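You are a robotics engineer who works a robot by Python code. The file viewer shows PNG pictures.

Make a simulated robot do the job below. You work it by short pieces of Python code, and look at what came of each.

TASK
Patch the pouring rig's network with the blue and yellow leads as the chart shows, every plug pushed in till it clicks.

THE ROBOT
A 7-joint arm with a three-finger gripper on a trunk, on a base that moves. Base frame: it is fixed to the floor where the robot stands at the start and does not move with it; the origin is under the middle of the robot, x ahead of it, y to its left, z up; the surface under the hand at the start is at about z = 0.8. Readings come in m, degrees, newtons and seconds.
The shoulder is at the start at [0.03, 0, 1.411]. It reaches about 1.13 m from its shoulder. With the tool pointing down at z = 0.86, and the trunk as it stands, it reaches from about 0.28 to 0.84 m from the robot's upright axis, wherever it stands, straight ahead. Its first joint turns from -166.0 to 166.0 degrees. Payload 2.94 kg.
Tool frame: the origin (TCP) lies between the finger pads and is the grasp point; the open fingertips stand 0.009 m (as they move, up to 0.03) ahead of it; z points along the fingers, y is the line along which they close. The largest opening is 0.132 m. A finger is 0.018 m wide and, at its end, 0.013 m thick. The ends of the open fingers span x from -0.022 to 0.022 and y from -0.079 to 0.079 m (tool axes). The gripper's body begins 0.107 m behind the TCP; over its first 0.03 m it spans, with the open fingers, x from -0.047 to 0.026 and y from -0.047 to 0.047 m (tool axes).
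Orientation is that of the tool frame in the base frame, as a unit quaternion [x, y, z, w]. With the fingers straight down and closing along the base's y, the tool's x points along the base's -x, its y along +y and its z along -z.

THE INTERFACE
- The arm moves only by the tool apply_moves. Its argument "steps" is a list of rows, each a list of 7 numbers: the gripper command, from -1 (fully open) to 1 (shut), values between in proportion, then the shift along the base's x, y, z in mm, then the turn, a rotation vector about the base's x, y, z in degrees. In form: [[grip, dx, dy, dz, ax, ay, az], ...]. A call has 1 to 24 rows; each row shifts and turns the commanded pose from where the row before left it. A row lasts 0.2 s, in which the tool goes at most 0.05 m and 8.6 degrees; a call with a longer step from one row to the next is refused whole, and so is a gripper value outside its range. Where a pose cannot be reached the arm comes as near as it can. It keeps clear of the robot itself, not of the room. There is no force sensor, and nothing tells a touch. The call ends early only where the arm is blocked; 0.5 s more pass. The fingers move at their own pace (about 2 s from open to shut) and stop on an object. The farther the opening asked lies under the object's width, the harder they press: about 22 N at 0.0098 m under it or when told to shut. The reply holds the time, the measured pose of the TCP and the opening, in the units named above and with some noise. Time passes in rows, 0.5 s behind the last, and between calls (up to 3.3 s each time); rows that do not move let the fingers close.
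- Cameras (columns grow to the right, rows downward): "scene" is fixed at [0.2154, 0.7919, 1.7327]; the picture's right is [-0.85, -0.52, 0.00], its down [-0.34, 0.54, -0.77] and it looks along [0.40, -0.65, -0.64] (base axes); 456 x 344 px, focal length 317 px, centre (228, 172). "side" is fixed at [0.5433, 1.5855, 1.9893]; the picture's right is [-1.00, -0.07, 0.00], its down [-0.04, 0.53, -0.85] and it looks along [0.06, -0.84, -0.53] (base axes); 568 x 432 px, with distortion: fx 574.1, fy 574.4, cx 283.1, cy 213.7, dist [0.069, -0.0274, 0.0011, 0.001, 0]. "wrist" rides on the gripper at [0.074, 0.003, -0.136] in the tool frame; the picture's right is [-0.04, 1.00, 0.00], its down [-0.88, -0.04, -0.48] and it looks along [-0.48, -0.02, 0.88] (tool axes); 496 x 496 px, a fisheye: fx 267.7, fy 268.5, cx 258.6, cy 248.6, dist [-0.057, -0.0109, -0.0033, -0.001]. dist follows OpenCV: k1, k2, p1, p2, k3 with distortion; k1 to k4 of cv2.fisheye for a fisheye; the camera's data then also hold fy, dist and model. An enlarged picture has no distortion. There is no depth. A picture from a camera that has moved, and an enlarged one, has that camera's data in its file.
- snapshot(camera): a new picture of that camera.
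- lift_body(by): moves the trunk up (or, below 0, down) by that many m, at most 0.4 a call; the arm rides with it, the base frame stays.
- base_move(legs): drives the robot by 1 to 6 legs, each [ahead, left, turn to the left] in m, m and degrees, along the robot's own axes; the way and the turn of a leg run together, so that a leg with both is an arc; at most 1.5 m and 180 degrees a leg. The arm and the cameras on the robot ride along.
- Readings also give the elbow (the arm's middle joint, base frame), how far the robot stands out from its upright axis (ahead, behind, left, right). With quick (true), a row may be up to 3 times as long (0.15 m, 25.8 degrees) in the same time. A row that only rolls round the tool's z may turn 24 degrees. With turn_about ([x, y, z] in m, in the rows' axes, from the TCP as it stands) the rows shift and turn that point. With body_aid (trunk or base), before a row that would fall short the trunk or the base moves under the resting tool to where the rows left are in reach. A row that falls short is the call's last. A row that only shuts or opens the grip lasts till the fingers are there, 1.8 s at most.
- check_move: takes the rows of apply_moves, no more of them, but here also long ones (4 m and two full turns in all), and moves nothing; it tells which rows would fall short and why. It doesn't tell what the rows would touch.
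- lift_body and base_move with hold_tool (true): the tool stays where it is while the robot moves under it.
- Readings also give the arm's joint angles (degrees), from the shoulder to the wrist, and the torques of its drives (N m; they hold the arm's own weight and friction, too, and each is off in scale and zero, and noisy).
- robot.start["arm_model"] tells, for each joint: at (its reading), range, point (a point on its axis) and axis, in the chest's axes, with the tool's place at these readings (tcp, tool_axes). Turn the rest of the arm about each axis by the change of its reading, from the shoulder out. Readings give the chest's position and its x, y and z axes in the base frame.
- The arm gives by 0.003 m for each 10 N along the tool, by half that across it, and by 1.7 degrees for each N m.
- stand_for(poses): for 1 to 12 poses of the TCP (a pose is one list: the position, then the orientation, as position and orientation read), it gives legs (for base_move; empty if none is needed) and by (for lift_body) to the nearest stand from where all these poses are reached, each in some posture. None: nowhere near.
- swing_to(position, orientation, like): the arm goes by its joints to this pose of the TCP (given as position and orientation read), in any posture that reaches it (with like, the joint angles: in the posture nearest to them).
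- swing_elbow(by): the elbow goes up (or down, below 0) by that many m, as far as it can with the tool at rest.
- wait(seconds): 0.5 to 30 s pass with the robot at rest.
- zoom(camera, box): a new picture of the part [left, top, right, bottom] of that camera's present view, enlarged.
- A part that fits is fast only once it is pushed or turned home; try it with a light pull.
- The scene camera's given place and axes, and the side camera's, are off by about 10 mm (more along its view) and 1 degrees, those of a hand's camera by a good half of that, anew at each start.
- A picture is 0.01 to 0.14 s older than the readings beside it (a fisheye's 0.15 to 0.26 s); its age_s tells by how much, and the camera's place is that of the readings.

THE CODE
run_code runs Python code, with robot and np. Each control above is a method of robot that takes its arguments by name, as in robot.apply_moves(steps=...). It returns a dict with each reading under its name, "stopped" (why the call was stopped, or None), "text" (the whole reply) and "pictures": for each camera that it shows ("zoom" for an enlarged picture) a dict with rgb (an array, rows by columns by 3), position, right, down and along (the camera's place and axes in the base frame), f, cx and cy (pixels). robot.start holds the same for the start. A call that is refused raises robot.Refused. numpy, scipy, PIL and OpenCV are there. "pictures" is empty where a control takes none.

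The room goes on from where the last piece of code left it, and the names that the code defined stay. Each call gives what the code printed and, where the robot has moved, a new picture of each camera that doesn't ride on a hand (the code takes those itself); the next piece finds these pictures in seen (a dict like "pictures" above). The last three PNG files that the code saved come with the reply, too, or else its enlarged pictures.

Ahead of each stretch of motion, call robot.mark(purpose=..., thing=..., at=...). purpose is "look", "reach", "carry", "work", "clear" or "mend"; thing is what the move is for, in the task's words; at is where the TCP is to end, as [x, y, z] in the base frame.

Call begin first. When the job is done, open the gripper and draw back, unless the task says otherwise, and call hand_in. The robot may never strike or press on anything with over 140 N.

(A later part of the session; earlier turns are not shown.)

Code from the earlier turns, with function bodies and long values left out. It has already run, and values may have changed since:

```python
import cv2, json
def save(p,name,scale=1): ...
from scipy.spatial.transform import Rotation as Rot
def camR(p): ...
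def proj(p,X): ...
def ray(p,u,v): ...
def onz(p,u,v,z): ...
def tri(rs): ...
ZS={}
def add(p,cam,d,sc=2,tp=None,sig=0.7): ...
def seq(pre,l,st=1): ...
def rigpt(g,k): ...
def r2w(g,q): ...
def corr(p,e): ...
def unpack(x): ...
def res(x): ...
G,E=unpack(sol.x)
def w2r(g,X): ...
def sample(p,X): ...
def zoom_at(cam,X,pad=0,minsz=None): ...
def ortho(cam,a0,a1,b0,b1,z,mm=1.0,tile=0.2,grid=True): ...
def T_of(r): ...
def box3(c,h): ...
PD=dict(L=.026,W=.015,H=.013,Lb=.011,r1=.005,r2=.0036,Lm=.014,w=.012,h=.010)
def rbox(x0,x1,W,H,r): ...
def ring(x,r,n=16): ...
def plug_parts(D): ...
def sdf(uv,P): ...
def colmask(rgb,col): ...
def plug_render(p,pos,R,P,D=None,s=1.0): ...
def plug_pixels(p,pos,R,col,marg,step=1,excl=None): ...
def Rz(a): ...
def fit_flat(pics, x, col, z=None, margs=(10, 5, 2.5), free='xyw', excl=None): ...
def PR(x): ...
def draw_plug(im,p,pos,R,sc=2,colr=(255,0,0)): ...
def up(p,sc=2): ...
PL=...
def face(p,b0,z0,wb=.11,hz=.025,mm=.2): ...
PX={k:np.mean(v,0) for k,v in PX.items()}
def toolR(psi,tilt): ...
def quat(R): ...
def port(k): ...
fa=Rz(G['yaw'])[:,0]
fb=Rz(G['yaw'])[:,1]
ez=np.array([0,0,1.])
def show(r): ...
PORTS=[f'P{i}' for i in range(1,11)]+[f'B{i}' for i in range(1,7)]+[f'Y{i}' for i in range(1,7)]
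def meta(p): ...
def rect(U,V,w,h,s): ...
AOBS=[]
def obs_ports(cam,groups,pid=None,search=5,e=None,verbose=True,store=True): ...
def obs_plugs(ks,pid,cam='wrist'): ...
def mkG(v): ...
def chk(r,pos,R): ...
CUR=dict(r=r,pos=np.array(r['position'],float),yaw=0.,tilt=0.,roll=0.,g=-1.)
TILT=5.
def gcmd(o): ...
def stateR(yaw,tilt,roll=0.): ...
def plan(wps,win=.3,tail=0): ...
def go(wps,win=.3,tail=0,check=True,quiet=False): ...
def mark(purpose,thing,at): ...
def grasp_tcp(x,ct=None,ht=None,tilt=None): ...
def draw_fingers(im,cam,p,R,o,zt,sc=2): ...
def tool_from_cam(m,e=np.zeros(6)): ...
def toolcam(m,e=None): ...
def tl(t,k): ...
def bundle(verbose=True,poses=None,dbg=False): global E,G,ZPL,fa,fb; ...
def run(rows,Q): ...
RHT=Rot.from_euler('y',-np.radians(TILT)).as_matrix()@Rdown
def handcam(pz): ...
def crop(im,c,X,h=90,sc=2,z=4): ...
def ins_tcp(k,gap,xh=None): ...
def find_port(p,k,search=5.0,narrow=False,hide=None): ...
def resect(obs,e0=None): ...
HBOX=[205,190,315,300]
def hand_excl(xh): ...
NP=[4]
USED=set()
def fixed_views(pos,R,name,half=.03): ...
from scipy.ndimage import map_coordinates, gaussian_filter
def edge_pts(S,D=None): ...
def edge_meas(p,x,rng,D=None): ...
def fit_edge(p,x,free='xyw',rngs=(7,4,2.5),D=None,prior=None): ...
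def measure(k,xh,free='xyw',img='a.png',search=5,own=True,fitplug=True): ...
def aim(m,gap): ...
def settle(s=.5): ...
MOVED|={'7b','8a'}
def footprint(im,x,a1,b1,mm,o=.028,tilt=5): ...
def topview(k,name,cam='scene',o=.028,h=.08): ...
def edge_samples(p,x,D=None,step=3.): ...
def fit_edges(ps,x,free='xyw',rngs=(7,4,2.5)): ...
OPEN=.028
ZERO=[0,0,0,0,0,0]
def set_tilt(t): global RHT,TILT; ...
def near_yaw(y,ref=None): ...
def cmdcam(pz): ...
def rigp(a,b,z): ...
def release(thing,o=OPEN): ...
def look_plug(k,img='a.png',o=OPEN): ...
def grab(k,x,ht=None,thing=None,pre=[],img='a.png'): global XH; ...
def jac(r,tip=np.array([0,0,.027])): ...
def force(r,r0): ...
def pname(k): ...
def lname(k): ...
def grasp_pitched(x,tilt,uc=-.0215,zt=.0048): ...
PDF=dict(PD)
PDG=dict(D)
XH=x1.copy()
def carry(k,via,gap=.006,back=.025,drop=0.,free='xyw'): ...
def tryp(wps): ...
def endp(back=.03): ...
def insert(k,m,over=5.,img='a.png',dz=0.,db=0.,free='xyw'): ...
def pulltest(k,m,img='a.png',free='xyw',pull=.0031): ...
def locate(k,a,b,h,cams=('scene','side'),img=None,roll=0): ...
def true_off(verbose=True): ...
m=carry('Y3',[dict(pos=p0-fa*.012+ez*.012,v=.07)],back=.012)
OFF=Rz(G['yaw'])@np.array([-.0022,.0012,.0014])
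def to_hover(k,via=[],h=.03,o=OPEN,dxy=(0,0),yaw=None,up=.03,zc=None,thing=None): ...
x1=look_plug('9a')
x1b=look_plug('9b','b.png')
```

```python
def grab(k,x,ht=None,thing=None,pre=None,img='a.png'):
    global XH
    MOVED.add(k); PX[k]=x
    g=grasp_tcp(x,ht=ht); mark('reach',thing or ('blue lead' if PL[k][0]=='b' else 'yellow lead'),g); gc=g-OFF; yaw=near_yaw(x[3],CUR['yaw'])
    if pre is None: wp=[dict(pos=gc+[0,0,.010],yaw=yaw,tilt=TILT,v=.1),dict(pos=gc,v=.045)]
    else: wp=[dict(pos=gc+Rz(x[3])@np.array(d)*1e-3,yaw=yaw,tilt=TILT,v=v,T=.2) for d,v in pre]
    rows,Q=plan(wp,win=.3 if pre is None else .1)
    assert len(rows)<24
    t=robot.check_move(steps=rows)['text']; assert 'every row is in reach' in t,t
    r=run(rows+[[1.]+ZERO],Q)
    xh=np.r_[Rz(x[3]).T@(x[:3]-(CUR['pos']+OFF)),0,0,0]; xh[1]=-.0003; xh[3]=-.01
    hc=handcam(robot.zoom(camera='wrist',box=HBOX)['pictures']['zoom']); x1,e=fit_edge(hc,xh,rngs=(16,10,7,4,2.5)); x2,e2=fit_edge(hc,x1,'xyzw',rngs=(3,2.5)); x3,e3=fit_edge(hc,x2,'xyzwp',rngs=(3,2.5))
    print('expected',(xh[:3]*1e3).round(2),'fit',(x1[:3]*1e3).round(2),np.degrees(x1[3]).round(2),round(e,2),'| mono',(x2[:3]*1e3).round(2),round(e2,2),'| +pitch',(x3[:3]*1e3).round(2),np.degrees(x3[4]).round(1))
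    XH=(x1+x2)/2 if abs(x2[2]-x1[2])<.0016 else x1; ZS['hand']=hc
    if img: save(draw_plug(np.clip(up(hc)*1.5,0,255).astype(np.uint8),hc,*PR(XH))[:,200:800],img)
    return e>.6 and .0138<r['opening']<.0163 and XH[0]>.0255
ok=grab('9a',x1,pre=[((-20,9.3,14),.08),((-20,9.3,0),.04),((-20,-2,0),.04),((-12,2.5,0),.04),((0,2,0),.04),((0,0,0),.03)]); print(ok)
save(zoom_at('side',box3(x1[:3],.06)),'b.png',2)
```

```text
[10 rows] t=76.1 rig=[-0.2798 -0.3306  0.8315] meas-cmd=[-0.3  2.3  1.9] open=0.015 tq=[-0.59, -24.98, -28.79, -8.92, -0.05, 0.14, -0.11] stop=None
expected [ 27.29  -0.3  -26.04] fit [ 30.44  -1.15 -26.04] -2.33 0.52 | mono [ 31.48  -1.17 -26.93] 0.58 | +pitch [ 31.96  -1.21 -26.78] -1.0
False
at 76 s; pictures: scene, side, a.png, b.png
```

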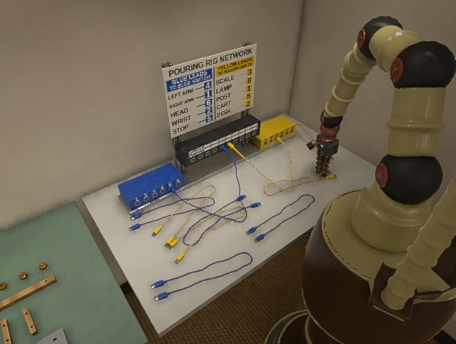

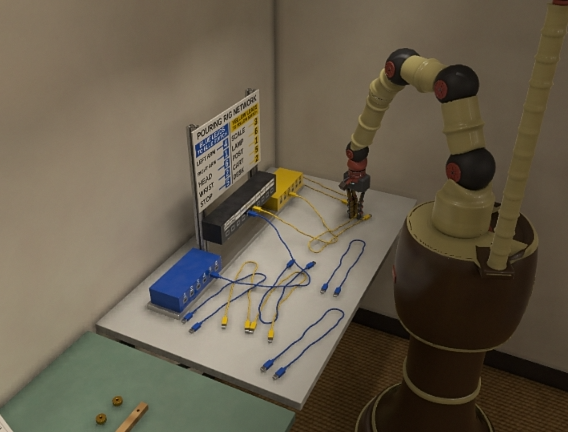

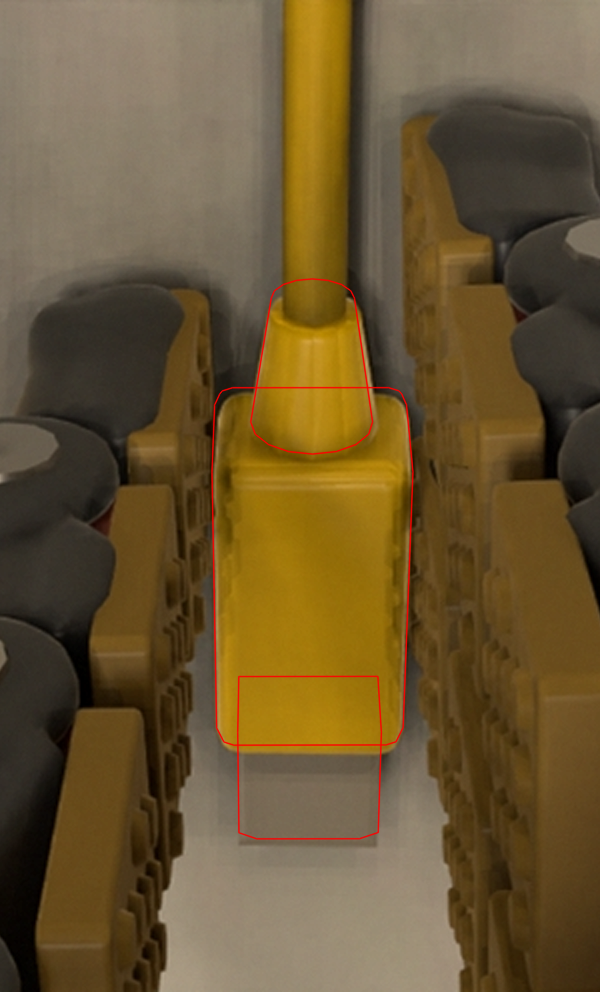

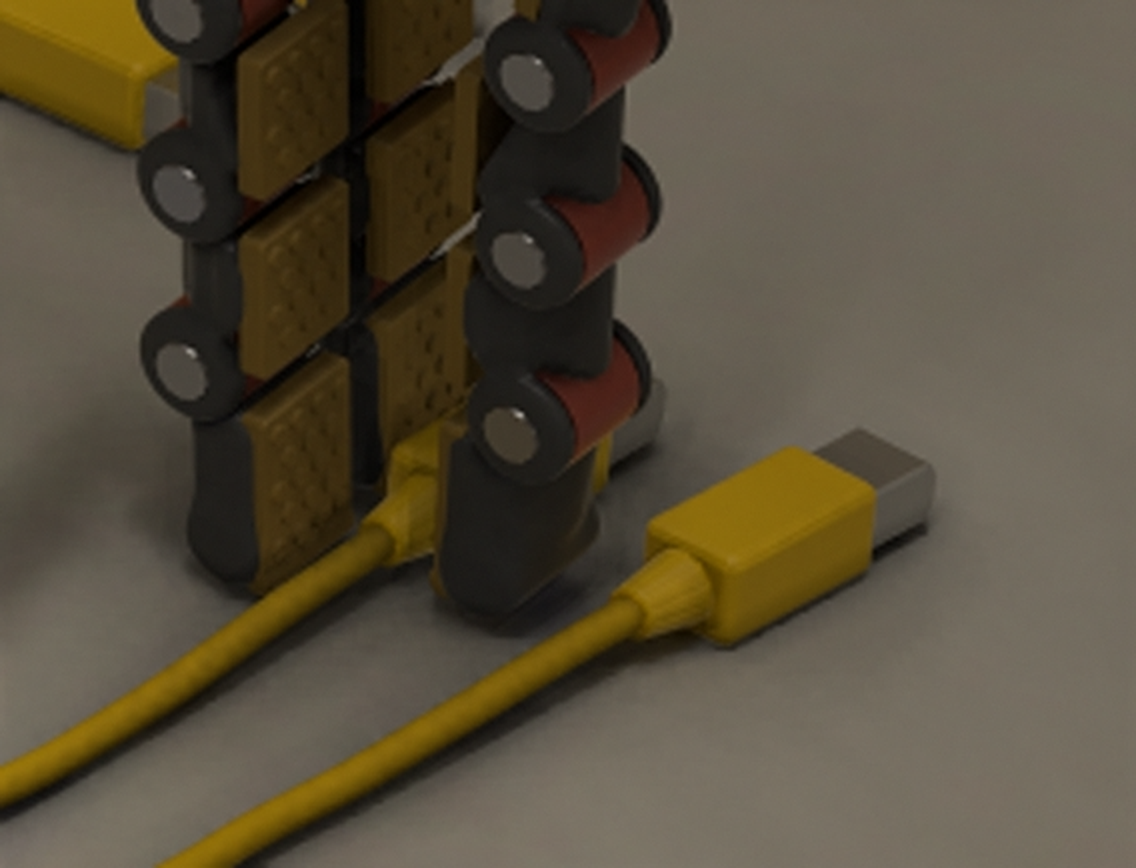

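```python
def fit_hand(hc,xh,span=(-3,-1.5,0,1.5,3,4.5)):
    c=[fit_edge(hc,xh+[d*1e-3,0,0,0,0,0],rngs=(7,4,2.5)) for d in span]; x1,e=max(c,key=lambda t:t[1])
    x2,e2=fit_edge(hc,x1,'xyzw',rngs=(3,2.5)); x3,e3=fit_edge(hc,x2,'xyzwp',rngs=(3,2.5))
    print('start',(xh[:3]*1e3).round(2),'fit',(x1[:3]*1e3).round(2),np.degrees(x1[3]).round(2),round(e,2),'| mono',(x2[:3]*1e3).round(2),round(e2,2),'| +pitch',(x3[:3]*1e3).round(2),np.degrees(x3[4]).round(1))
    return ((x1+x2)/2 if abs(x2[2]-x1[2])<.0016 else x1),e
XH,e=fit_hand(ZS['hand'],np.array([.0273,-.001,-.02604,-.04,0,0]))
def grab(k,x,ht=None,thing=None,pre=None,img='a.png'):
    global XH
    MOVED.add(k); PX[k]=x
    g=grasp_tcp(x,ht=ht); mark('reach',thing or ('blue lead' if PL[k][0]=='b' else 'yellow lead'),g); gc=g-OFF; yaw=near_yaw(x[3],CUR['yaw'])
    if pre is None: wp=[dict(pos=gc+[0,0,.010],yaw=yaw,tilt=TILT,v=.1),dict(pos=gc,v=.045)]
    else: wp=[dict(pos=gc+Rz(x[3])@np.array(d)*1e-3,yaw=yaw,tilt=TILT,v=v,T=.2) for d,v in pre]
    rows,Q=plan(wp,win=.3 if pre is None else .1)
    assert len(rows)<24
    t=robot.check_move(steps=rows)['text']; assert 'every row is in reach' in t,t
    r=run(rows+[[1.]+ZERO],Q)
    xh=np.r_[Rz(x[3]).T@(x[:3]-(CUR['pos']+OFF)),0,0,0]; xh[1]=-.0003; xh[3]=-.01
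    hc=handcam(robot.zoom(camera='wrist',box=HBOX)['pictures']['zoom']); XH,e=fit_hand(hc,xh); ZS['hand']=hc
    if img: save(draw_plug(np.clip(up(hc)*1.5,0,255).astype(np.uint8),hc,*PR(XH))[:,200:800],img)
    return e>.6 and .0138<r['opening']<.0163 and XH[0]>.0255
assert e>.6
p0=CUR['pos']; q0=w2r(G,p0)
m=carry('P9',[dict(pos=p0+ez*.03,v=.1),dict(pos=rigp(-.21,-.27,.93),yaw=CUR['yaw']+.8,v=.15),dict(pos=rigp(-.12,-.15,.97),yaw='end',v=.15)])
fixed_views(m['pos'],m['R'],'b.png'); save(ortho('scene',-.5,.1,-.6,.6,0.805),'c.png')
```

```text
start [ 27.3   -1.   -26.04] fit [ 31.4   -1.21 -26.04] -2.5 0.72 | mono [ 31.78  -1.22 -26.52] 0.78 | +pitch [ 31.95  -1.23 -26.68] -0.5
[21 rows] t=80.9 rig=[-0.0475 -0.125   0.9631] meas-cmd(a,b,z)=[ 0.7  2.4 -0.1] rot=[-0.    0.12  0.02] open=0.015 j=[34.1, 29.3, 39.4, 68.5, 2.2, 37.7, -16.7] tq=[-0.13, -29.61, -33.85, -12.8, 0.23, -0.07, -0.07]
P9: ports ['P4', 'P7', 'P9'] res 0.4 own [0.19 0.  ] q0.33 | in hand [ 31.69  -1.26 -26.28] [-2.8  0.   0. ] e0.51
  nose-port(a,b,z) [-4.72  0.92 -0.93] ypr [-0.18  0.15 -0.  ] true-cmd [-1.   2.1  0.6] cam-cmd [1.  2.1 0. ]
at 81 s; pictures: scene, side, a.png, b.png, c.png
```

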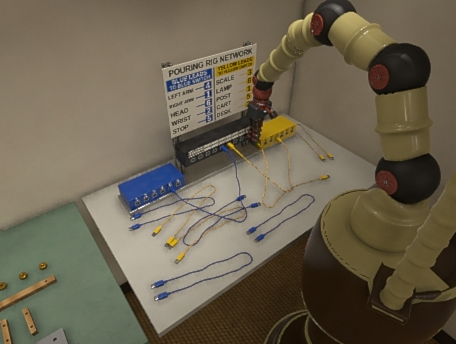

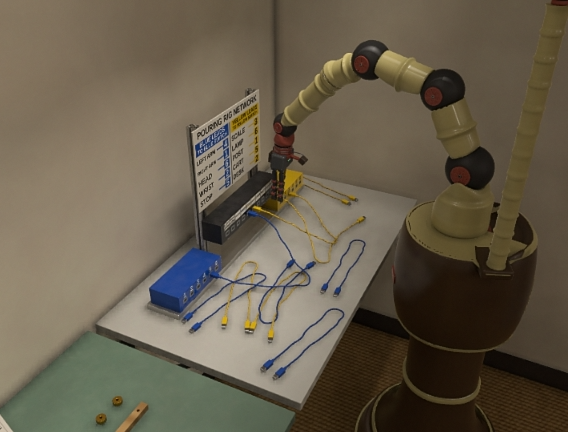

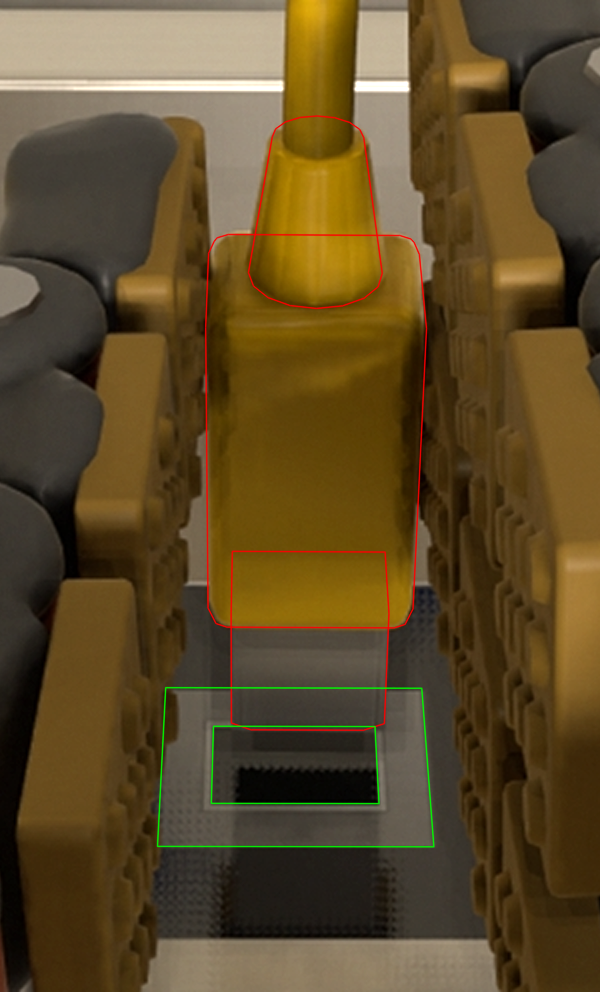

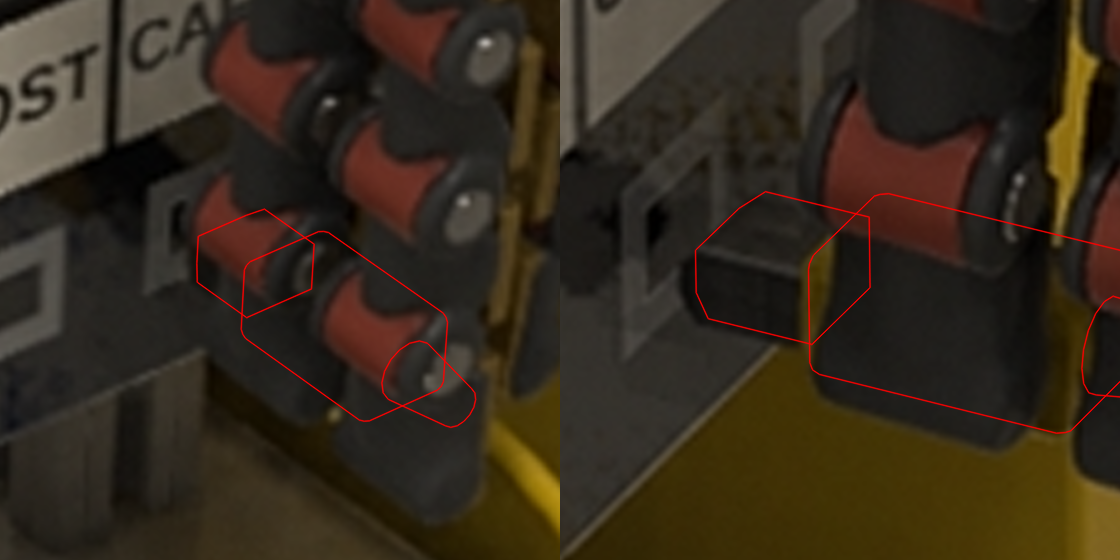

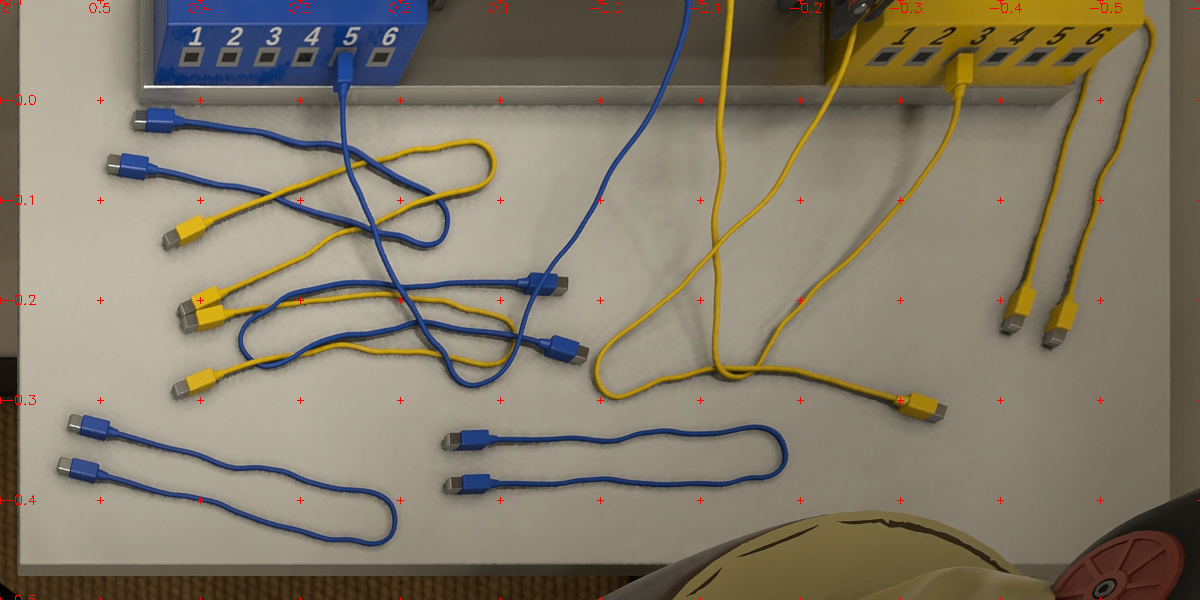

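```python
def visible_ports(c,excl=()):
    ks=[]
    for k in PORTS:
        if k in USED or k in excl: continue
        d=port(k)-c['position']; v=d@camR(c); u=proj(c,port(k))[0]
        if v[2]>.03 and np.linalg.norm(v)<.42 and 15<u[0]<481 and 15<u[1]<400 and d@fa/np.linalg.norm(d)>.2: ks.append(k)
    return ks
def side_check(pos,R,dray,cam='side'):
    nose=pos+R[:,0]*.009; c=corr(zoom_at(cam,box3(nose,.012),minsz=80),E[cam]); PD.update(PDG)
    try:
        x=np.r_[pos,Rot.from_matrix(R).as_euler('ZYX')]; S=edge_samples(c,x,step=1.); Q=edge_pts(S); keep=(S[:,0]==2)&(Q[:,0]>.0045); Q=Q[keep]; N=S[keep,4:6]
        sm=gaussian_filter(np.sqrt(c['rgb'].astype(float)+4),(.7,.7,0)); ds=np.arange(-2.5,2.51,.1); sc=[]
        val=lambda P:np.stack([map_coordinates(sm[...,i],[P[:,1]-.5,P[:,0]-.5],order=1) for i in range(3)],-1)
        for d in ds:
            uv=proj(c,pos+dray*d*1e-3+Q@R.T); g=np.linalg.norm(val(uv+N*.9)-val(uv-N*.9),axis=1); sc.append(np.mean(np.sqrt(g+.05)))
        sc=np.array(sc); d=ds[sc.argmax()]; ims=[crop(draw_plug(np.clip(up(c,8)*1.7,0,255).astype(np.uint8),c,pos+dray*dd*1e-3,R,sc=8),c,nose,h=230,sc=8,z=1) for dd in(0,d)]
    finally: PD.update(PDF)
    return d,sc.max()/np.median(sc),np.hstack(ims)
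def measure(k,xh,free='xyw',img='a.png',search=5,own=True,side=None):
    K=k[0]; i=int(k[1:]); pid=f's{NP[0]}'; NP[0]+=1
    pz=robot.zoom(camera='wrist',box=HBOX)['pictures']['zoom']; hc=handcam(pz)
    near=visible_ports(cmdcam(robot.snapshot(camera='wrist')['pictures']['wrist']),[f'{K}{j}' for j in(i-1,i,i+1)])
    obs=obs_ports('wrist',[[q] for q in near],pid=pid,search=search,store=False,verbose=False)
    x,err=fit_edge(hc,xh,free)
    e=resect(obs)[0] if obs else np.zeros(6)
    pt=zoom_at('wrist',np.vstack([port(k)+fb*i_*.02+ez*j*.018 for i_ in(-1,1) for j in(-1,1)]),pad=2,minsz=80); hct=handcam(pt)
    hide=lambda uv:np.minimum(*[sdf(proj(hct,x[:3]+plug_parts(PD)[j]@PR(x)[1].T),uv) for j in(0,2)])<4
    d=np.zeros(2);q=9
    if own:
        pc=corr(pt,E['wrist']+e); d,c,q=find_port(pc,k,0,True,hide)
        if q<.65 and (np.abs(d).max()<1 or len(obs)<3): obs.append((meta(pt),'wrist',pid,k,proj(pc,port(k)+fb*d[0]/1e3+ez*d[1]/1e3)[0],.5 if q<.22 else 1.))
    e,rs=resect(obs); tp,tR=tool_from_cam(pz,e); RH=tR@RHT.T
    pos=tp+RH@x[:3]; R=RH@PR(x)[1]; nose=pos+R[:,0]*PD['Lm']; Rr=Rz(G['yaw']).T
    dn=Rr@(nose-port(k))*1e3; ang=np.degrees(Rot.from_matrix(Rr@R).as_euler('ZYX'))
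    print(f'{k}: ports {[o[3] for o in obs]} res {np.abs(rs).max():.1f} own {d.round(2)} q{q:.2f} | in hand {(x[:3]*1e3).round(2)} {np.degrees(x[3:]).round(1)} e{err:.2f}\n  nose-port(a,b,z) {dn.round(2)} ypr {ang.round(2)} true-cmd {(Rr@(tp-CUR["pos"])*1e3).round(1)}')
    out=dict(x=x,pos=pos,R=R,dn=dn,ang=ang,tp=tp,obs=obs,pid=pid,e=e)
    if own:
        dray=nose-corr(pz,E['wrist']+e)['position']; dray/=np.linalg.norm(dray); dd,cf,im=side_check(pos,R,dray); save(im,'b.png'); out['side']=Rr@dray*dd
        print('  side view: along the ray %.1f mm (contrast %.2f) ->'%(dd,cf),out['side'].round(2))
    if img:
        pc=corr(robot.zoom(camera='wrist',box=[210,210,310,310])['pictures']['zoom'],E['wrist']+e); im=draw_plug(np.clip(up(pc)*1.3,0,255).astype(np.uint8),pc,pos,R)
        for w_,h_ in((.013,.009),(.021,.0185)):
            uv=proj(pc,np.array([port(k)+fb*a*w_/2+ez*b*h_/2 for a,b in((-1,-1),(1,-1),(1,1),(-1,1))])); cv2.polylines(im,[np.round((uv*2-.5)*16).astype(np.int32)],True,(0,255,0),1,cv2.LINE_AA,4)
        save(im[40:940,300:720],img)
    return out
m=measure('P9',XH)
```

```text
P9: ports ['P3', 'P4', 'P7', 'Y1', 'Y2', 'Y4', 'Y5', 'Y6', 'P9'] res 1.2 own [ 0.08 -0.03] q0.33 | in hand [ 31.68  -1.27 -26.28] [-2.7  0.   0. ] e0.51
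  nose-port(a,b,z) [-4.76  0.95 -0.95] ypr [-0.1   0.05 -0.  ] true-cmd [-1.   2.2  0.5]
  side view: along the ray 1.1 mm (contrast 1.45) -> [ 0.72  0.02 -0.83]
at 81 s; pictures: b.png, a.png
```

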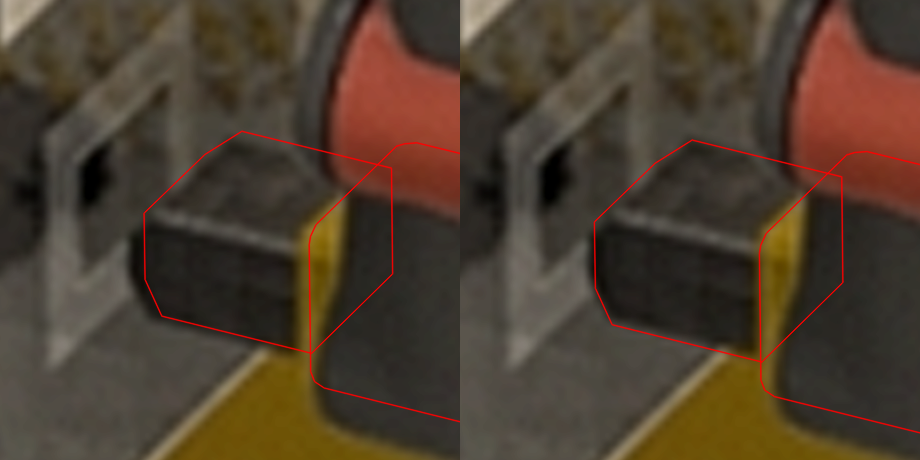

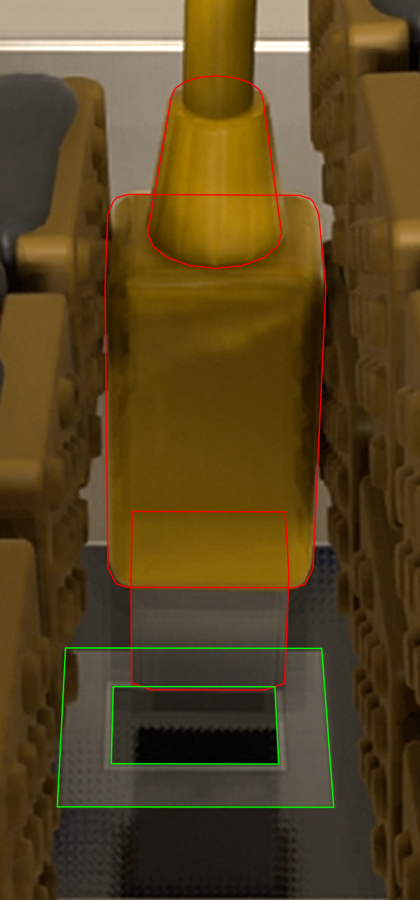

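```python
def use_side(m,w=.7):
    s=m['side']*w; m['dn']=m['dn']+s; m['pos']=m['pos']+Rz(G['yaw'])@s*1e-3; m['x']=m['x'].copy(); m['x'][:3]+=s*1e-3; return m
def upd_off(m):
    global OFF
    OFF=.4*OFF+.6*Rz(G['yaw'])@m['off']*1e-3
AOBS.extend(m['obs']); use_side(m)
m2=insert('P9',m); upd_off(m)
locate('9b',-.311,-.335,-107,img='b.png');
```

```text
entering [ 3.6  0.1 -0.5]
home [13.4 -2.2 -1.1]
P9: ports ['P3', 'P4', 'P7', 'Y1', 'Y2', 'Y4', 'Y5'] res 1.3 own [0. 0.] q9.00 | in hand [ 31.85  -0.76 -26.86] [-1.5  0.   0. ] e0.54
  nose-port(a,b,z) [12.13 -0.12  1.02] ypr [ 1.19 -0.21  0.01] true-cmd [2.8 1.3 1.3]
pull [-8.2 -1.4  4.4] held back 3.86 mm, depth by hand 12.36 HOLDS
9b [-0.3104 -0.3306  0.805 ] hd -108.8 col 0.11 edge 0.84 | free dz 0.6 p 0.5 r -1.0 e 0.85
at 85 s; pictures: scene, side, a.png, b.png
```

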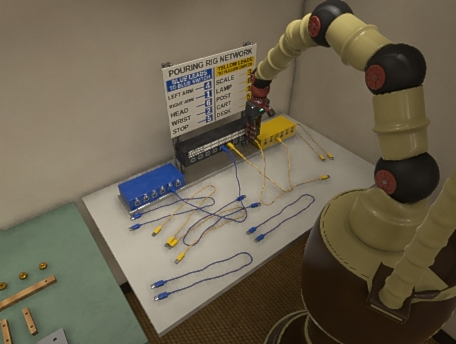

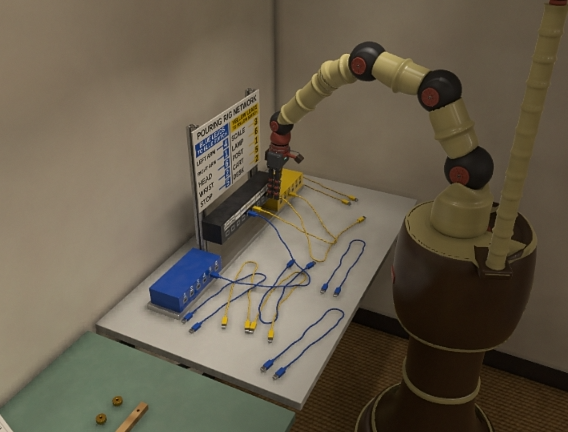

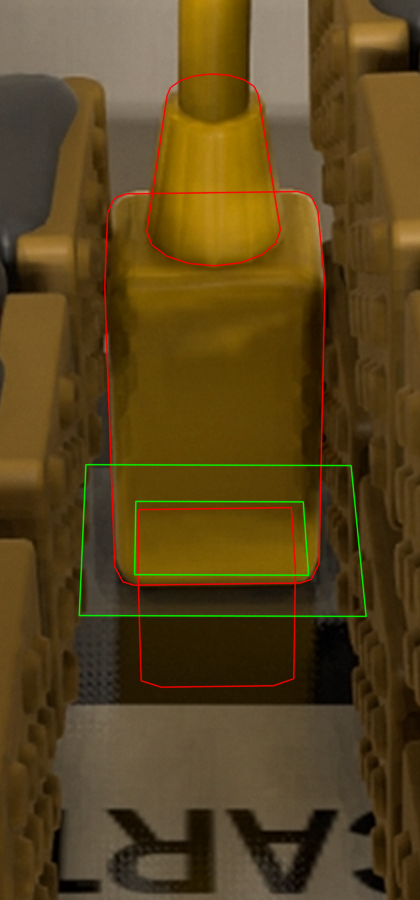

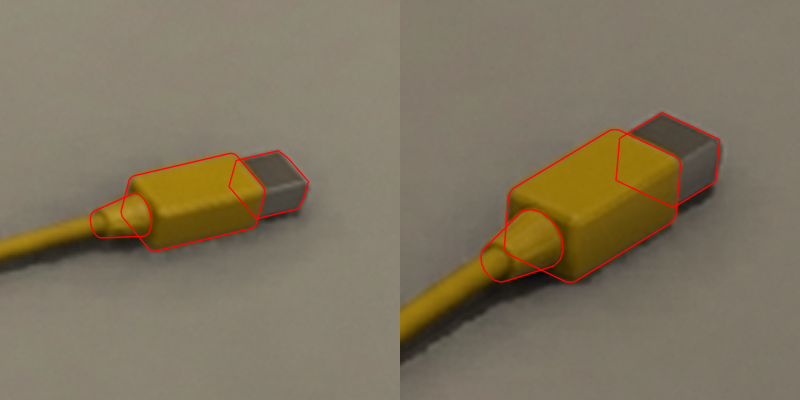

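```python
release('yellow lead',.025)
to_hover('9b',via=[dict(pos=rigp(-.09,-.16,1.0),yaw=G['yaw']-.3,g=gcmd(OPEN))],zc=.90)
x1=look_plug('9b',img='c.png')
assert grab('9b',x1,img=None)
p0=CUR['pos']
m=carry('Y5',[dict(pos=p0+ez*.025,v=.1),dict(pos=rigp(-.23,-.37,.875),yaw=CUR['yaw']+.9,v=.15),dict(pos=rigp(-.12,-.385,.885),yaw='end',v=.15)])
```

```text
released 0.0253 86.1 [-1.11, -30.54, -33.46, -12.74, 0.0, -0.05, 0.03]
[19 rows] t=90.3 rig=[-0.302  -0.3047  0.8631] meas-cmd(a,b,z)=[-1.8  1.8  2.9] rot=[-0.   -0.1   0.16] open=0.0279 j=[57.3, 20.9, 54.5, 82.0, -13.2, 21.5, 85.1] tq=[0.01, -24.52, -28.49, -8.52, -0.14, 0.07, 0.0]
9b shift in plug axes [-0.11  0.04  0.  ] dyaw -0.60 e 0.62 mono dz -2.65
[5 rows] t=92.8 rig=[-0.2997 -0.306   0.8312] meas-cmd=[0.1 0.5 1. ] open=0.015 tq=[-0.42, -23.81, -28.7, -8.36, -0.05, 0.29, -0.03] stop=None
start [ 27.29  -0.3  -26.04] fit [ 28.76  -0.3  -26.04] -0.39 0.72 | mono [ 28.66  -0.3  -25.93] 0.71 | +pitch [ 28.77  -0.31 -26.08] -0.5
[20 rows] t=97.4 rig=[-0.0485 -0.3841  0.8746] meas-cmd(a,b,z)=[-2.5  1.8  1. ] rot=[-0.03  0.1   0.27] open=0.015 j=[53.8, 53.3, 30.3, 47.8, 4.1, 44.1, -35.6] tq=[-0.47, -34.88, -37.19, -13.05, -0.03, 0.1, -0.02]
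Y5: ports ['Y1', 'Y2', 'Y5'] res 0.4 own [0.29 0.05] q0.28 | in hand [ 28.67  -0.5  -25.99] [-1.4  0.   0. ] e0.52
  nose-port(a,b,z) [-7.   -0.25  1.3 ] ypr [-0.66  0.05  0.03] true-cmd [-2.4  1.7  2.2]
  side view: along the ray 0.7 mm (contrast 1.18) -> [ 0.45  0.   -0.53]
at 98 s; pictures: scene, side, c.png, b.png, a.png
```

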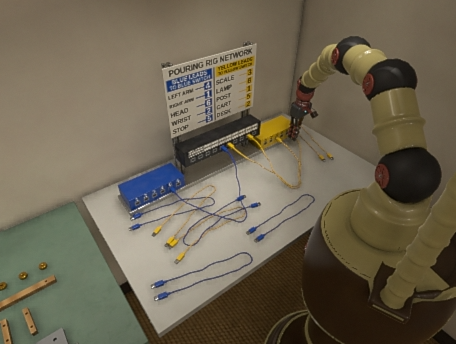

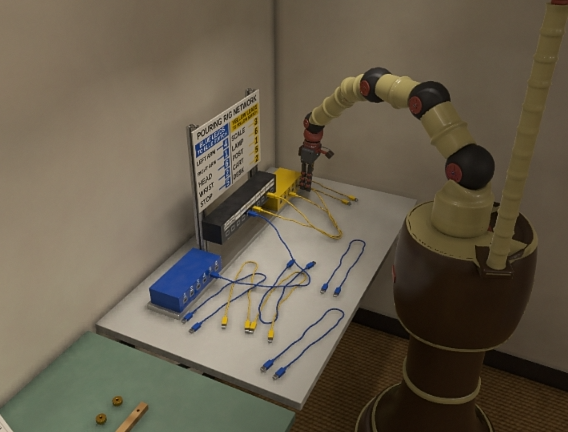

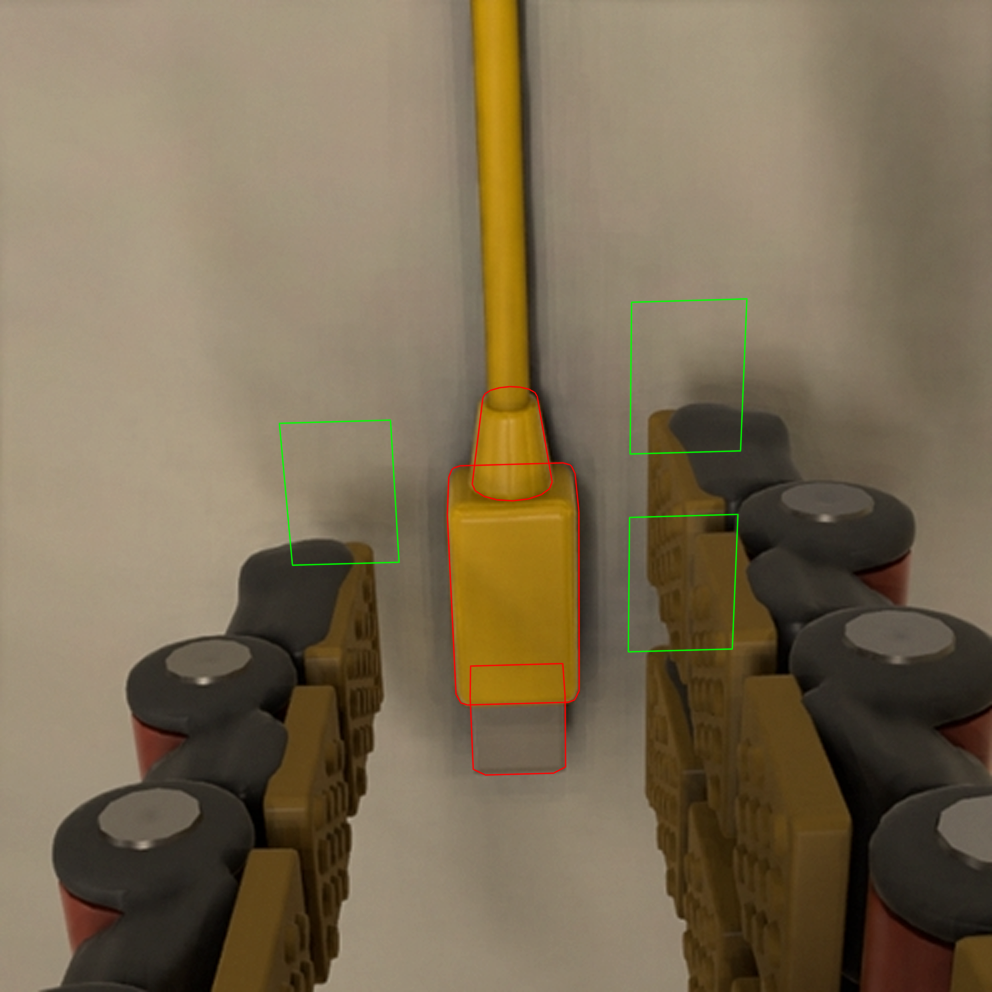

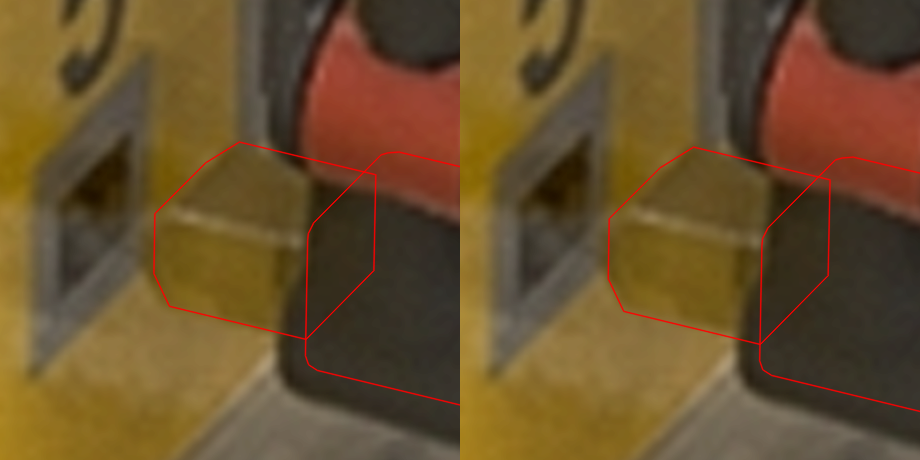

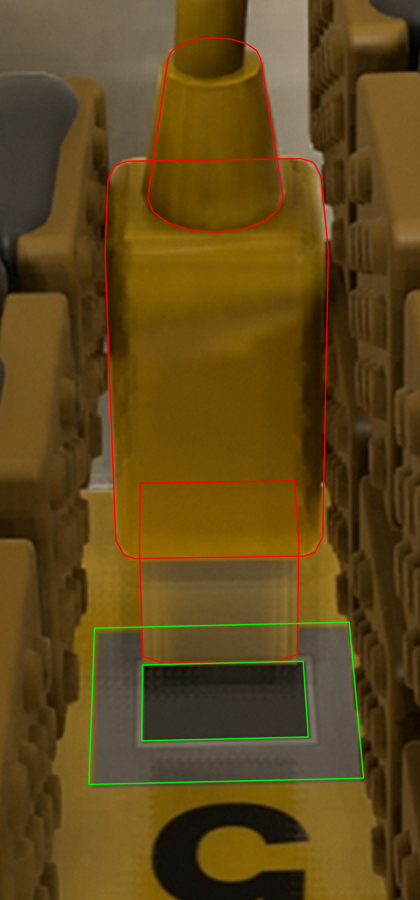

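```python
AOBS.extend(m['obs']); use_side(m,.5)
m2=insert('Y5',m); upd_off(m)
locate('10a',-.218,-.414,162,img='b.png'); save(ortho('scene',-.5,.1,-.6,.6,0.805),'c.png')
```

```text
entering [ 4.5 -1.7 -1. ]
home [14.9 -1.5 -3.7]
Y5: ports ['Y1', 'Y2'] res 0.3 own [0. 0.] q9.00 | in hand [ 29.09  -0.7  -26.25] [-1.8  0.   0. ] e0.45
  nose-port(a,b,z) [13.4  -0.07 -0.98] ypr [-0.38 -0.19  0.07] true-cmd [2.2 1.9 1. ]
pull [-7.4 -1.4  3.8] held back 4.60 mm, depth by hand 13.12 HOLDS
10a [-0.218  -0.4146  0.805 ] hd 162.1 col 0.12 edge 0.79 | free dz -0.2 p -1.6 r 0.2 e 0.89
at 101 s; pictures: scene, side, a.png, b.png, c.png
```

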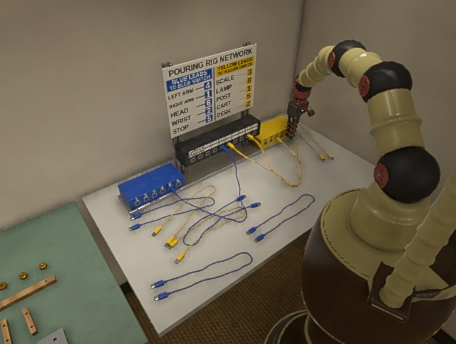

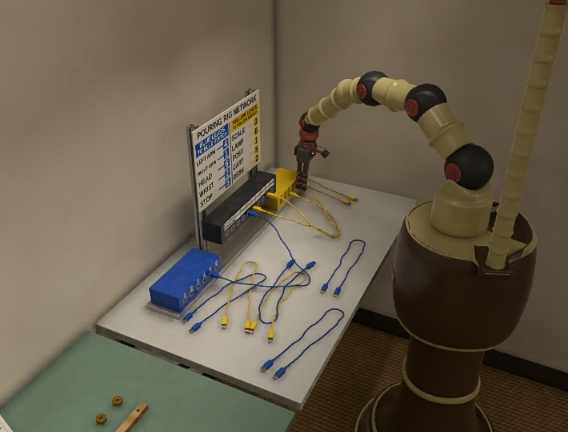

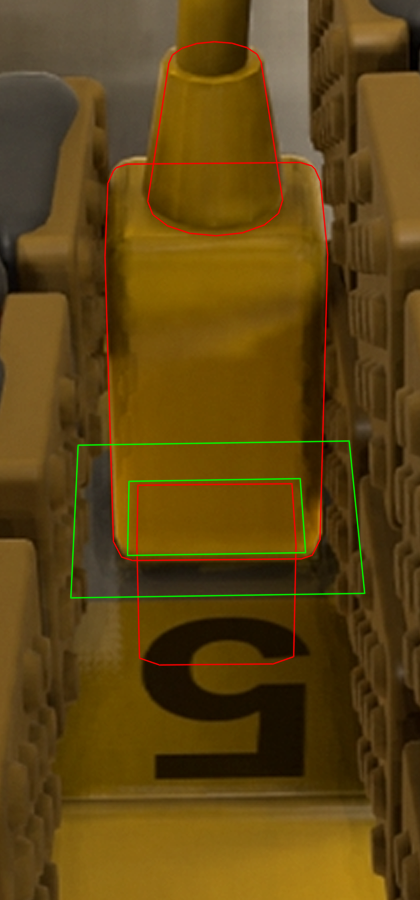

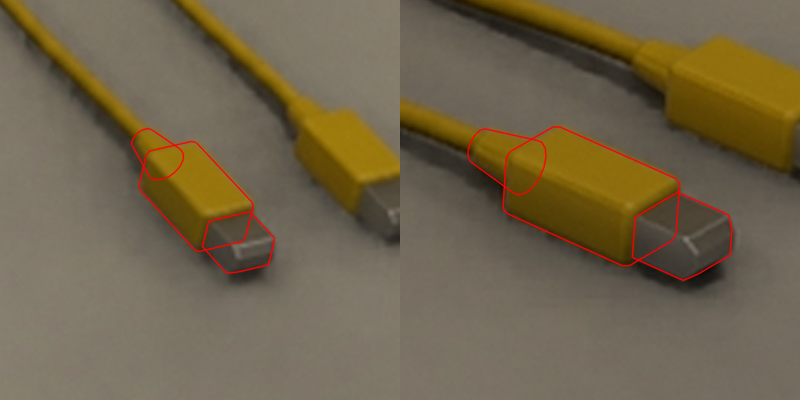

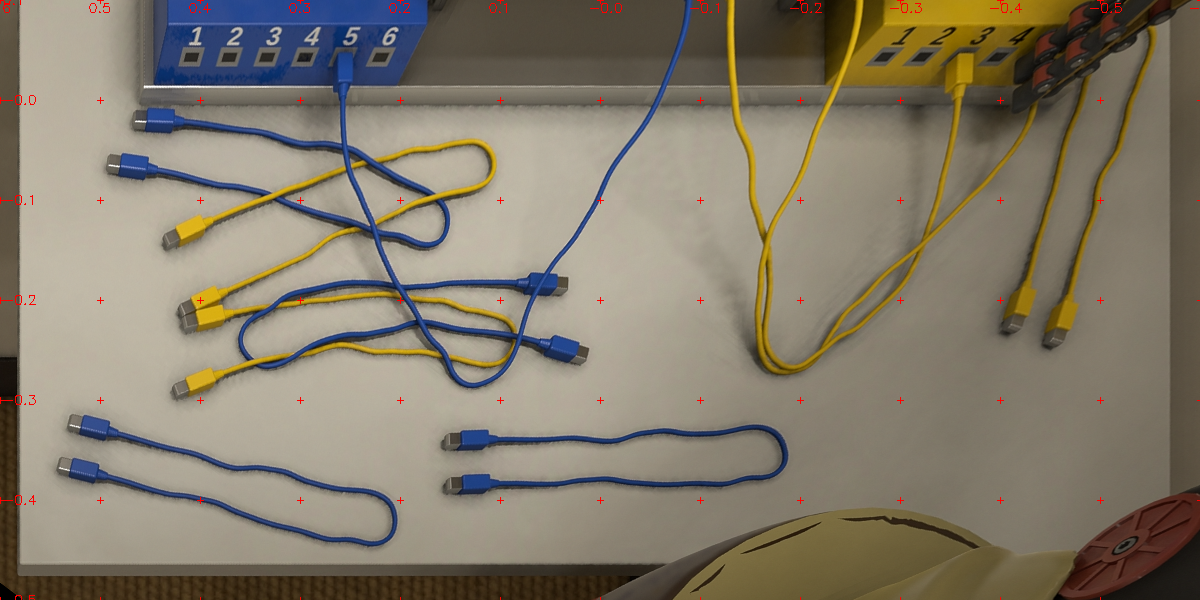

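```python
release('yellow lead',.025)
to_hover('10a',yaw=PX['10a'][3]-2*np.pi if PX['10a'][3]>0 else PX['10a'][3],via=[dict(pos=rigp(-.09,-.39,.925),yaw=G['yaw']-.6,g=gcmd(OPEN))],zc=.89)
x1=look_plug('10a',img='b.png')
print(grab('10a',x1))
```

```text
released 0.025 102.2 [0.31, -35.98, -34.63, -14.26, 0.14, -0.01, -0.12]
[29 rows] t=109.1 rig=[-0.1926 -0.4234  0.8607] meas-cmd(a,b,z)=[-2.6  1.3  1.3] rot=[-0.18  0.09  0.38] open=0.0279 j=[61.3, 45.3, 37.9, 55.4, -2.8, 45.8, 160.0] tq=[-0.97, -32.32, -33.37, -12.58, -0.16, 0.38, 0.0]
10a shift in plug axes [-0.77 -1.11  0.  ] dyaw -1.18 e 0.62 mono dz -3.10
[5 rows] t=111.8 rig=[-0.1919 -0.4226  0.8322] meas-cmd=[-2.8  1.8  2.8] open=0.0152 tq=[-0.27, -32.05, -33.17, -12.1, 0.03, 0.55, -0.11] stop=None
start [ 27.29  -0.3  -26.04] fit [ 27.95  -0.35 -26.04] -0.68 0.55 | mono [ 29.09  -0.37 -27.49] 0.79 | +pitch [ 29.03  -0.37 -27.41] 0.2
False
at 112 s; pictures: scene, side, b.png, a.png
```

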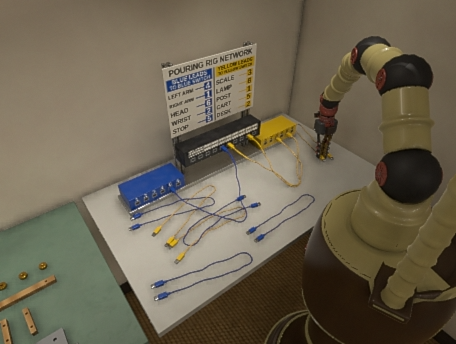

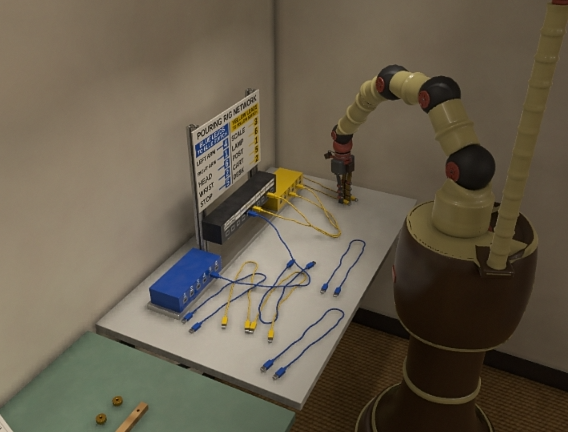

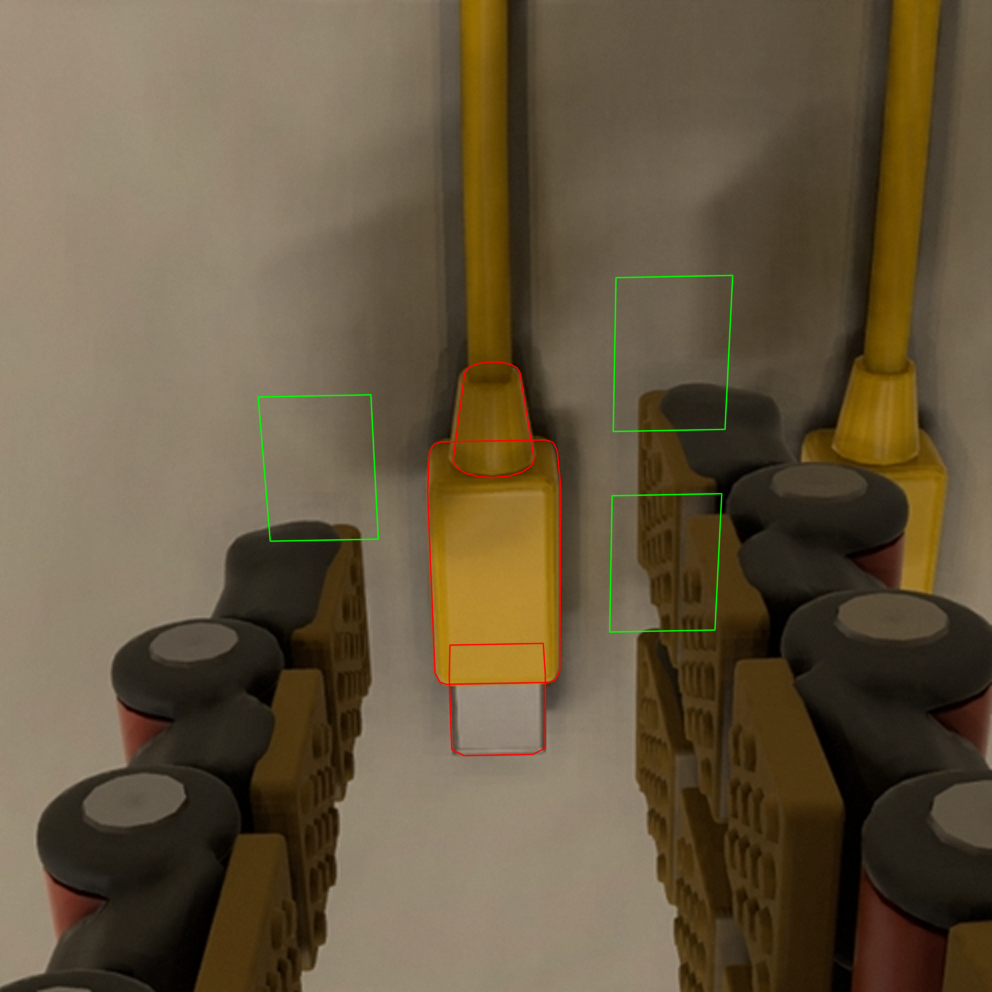

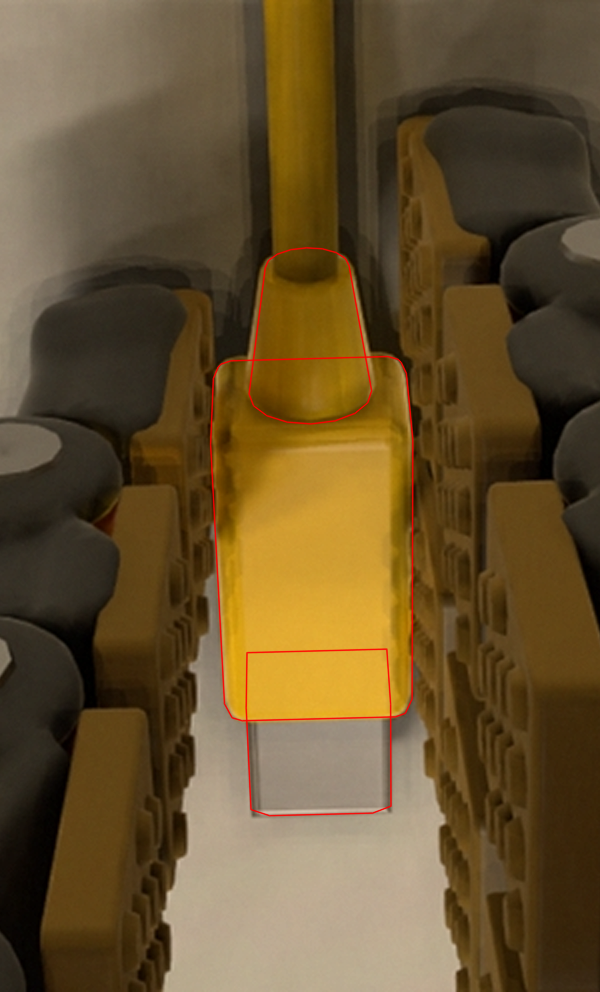

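```python
p0=CUR['pos']; y0=CUR['yaw']
m=carry('Y6',[dict(pos=p0+ez*.018,yaw=y0+.15,v=.1),dict(pos=rigp(-.215,-.445,.862),yaw=y0+1.7,v=.15),dict(pos=rigp(-.125,-.432,.88),yaw=G['yaw']-.25,v=.15)])
save(zoom_at('scene',box3(rigp(-.15,-.42,.82),.17)),'c.png',2.4)
```

```text
[29 rows] t=120.0 rig=[-0.0466 -0.4207  0.8754] meas-cmd(a,b,z)=[-1.3  1.3  1.8] rot=[0.1  0.01 0.17] open=0.0152 j=[56.1, 57.3, 27.1, 44.4, 4.2, 46.9, -37.8] tq=[-1.12, -35.98, -35.59, -14.2, 0.25, 0.04, -0.04]
Y6: ports ['Y1', 'Y2', 'Y6'] res 0.8 own [ 0.22 -0.71] q0.30 | in hand [ 28.46  -0.71 -26.76] [-1.7  0.   0. ] e0.56
  nose-port(a,b,z) [-7.54 -0.24  0.75] ypr [-0.86  0.09  0.08] true-cmd [-3.5  1.9  2.5]
  side view: along the ray 0.1 mm (contrast 1.40) -> [ 0.06  0.   -0.08]
at 121 s; pictures: scene, side, b.png, a.png, c.png
```

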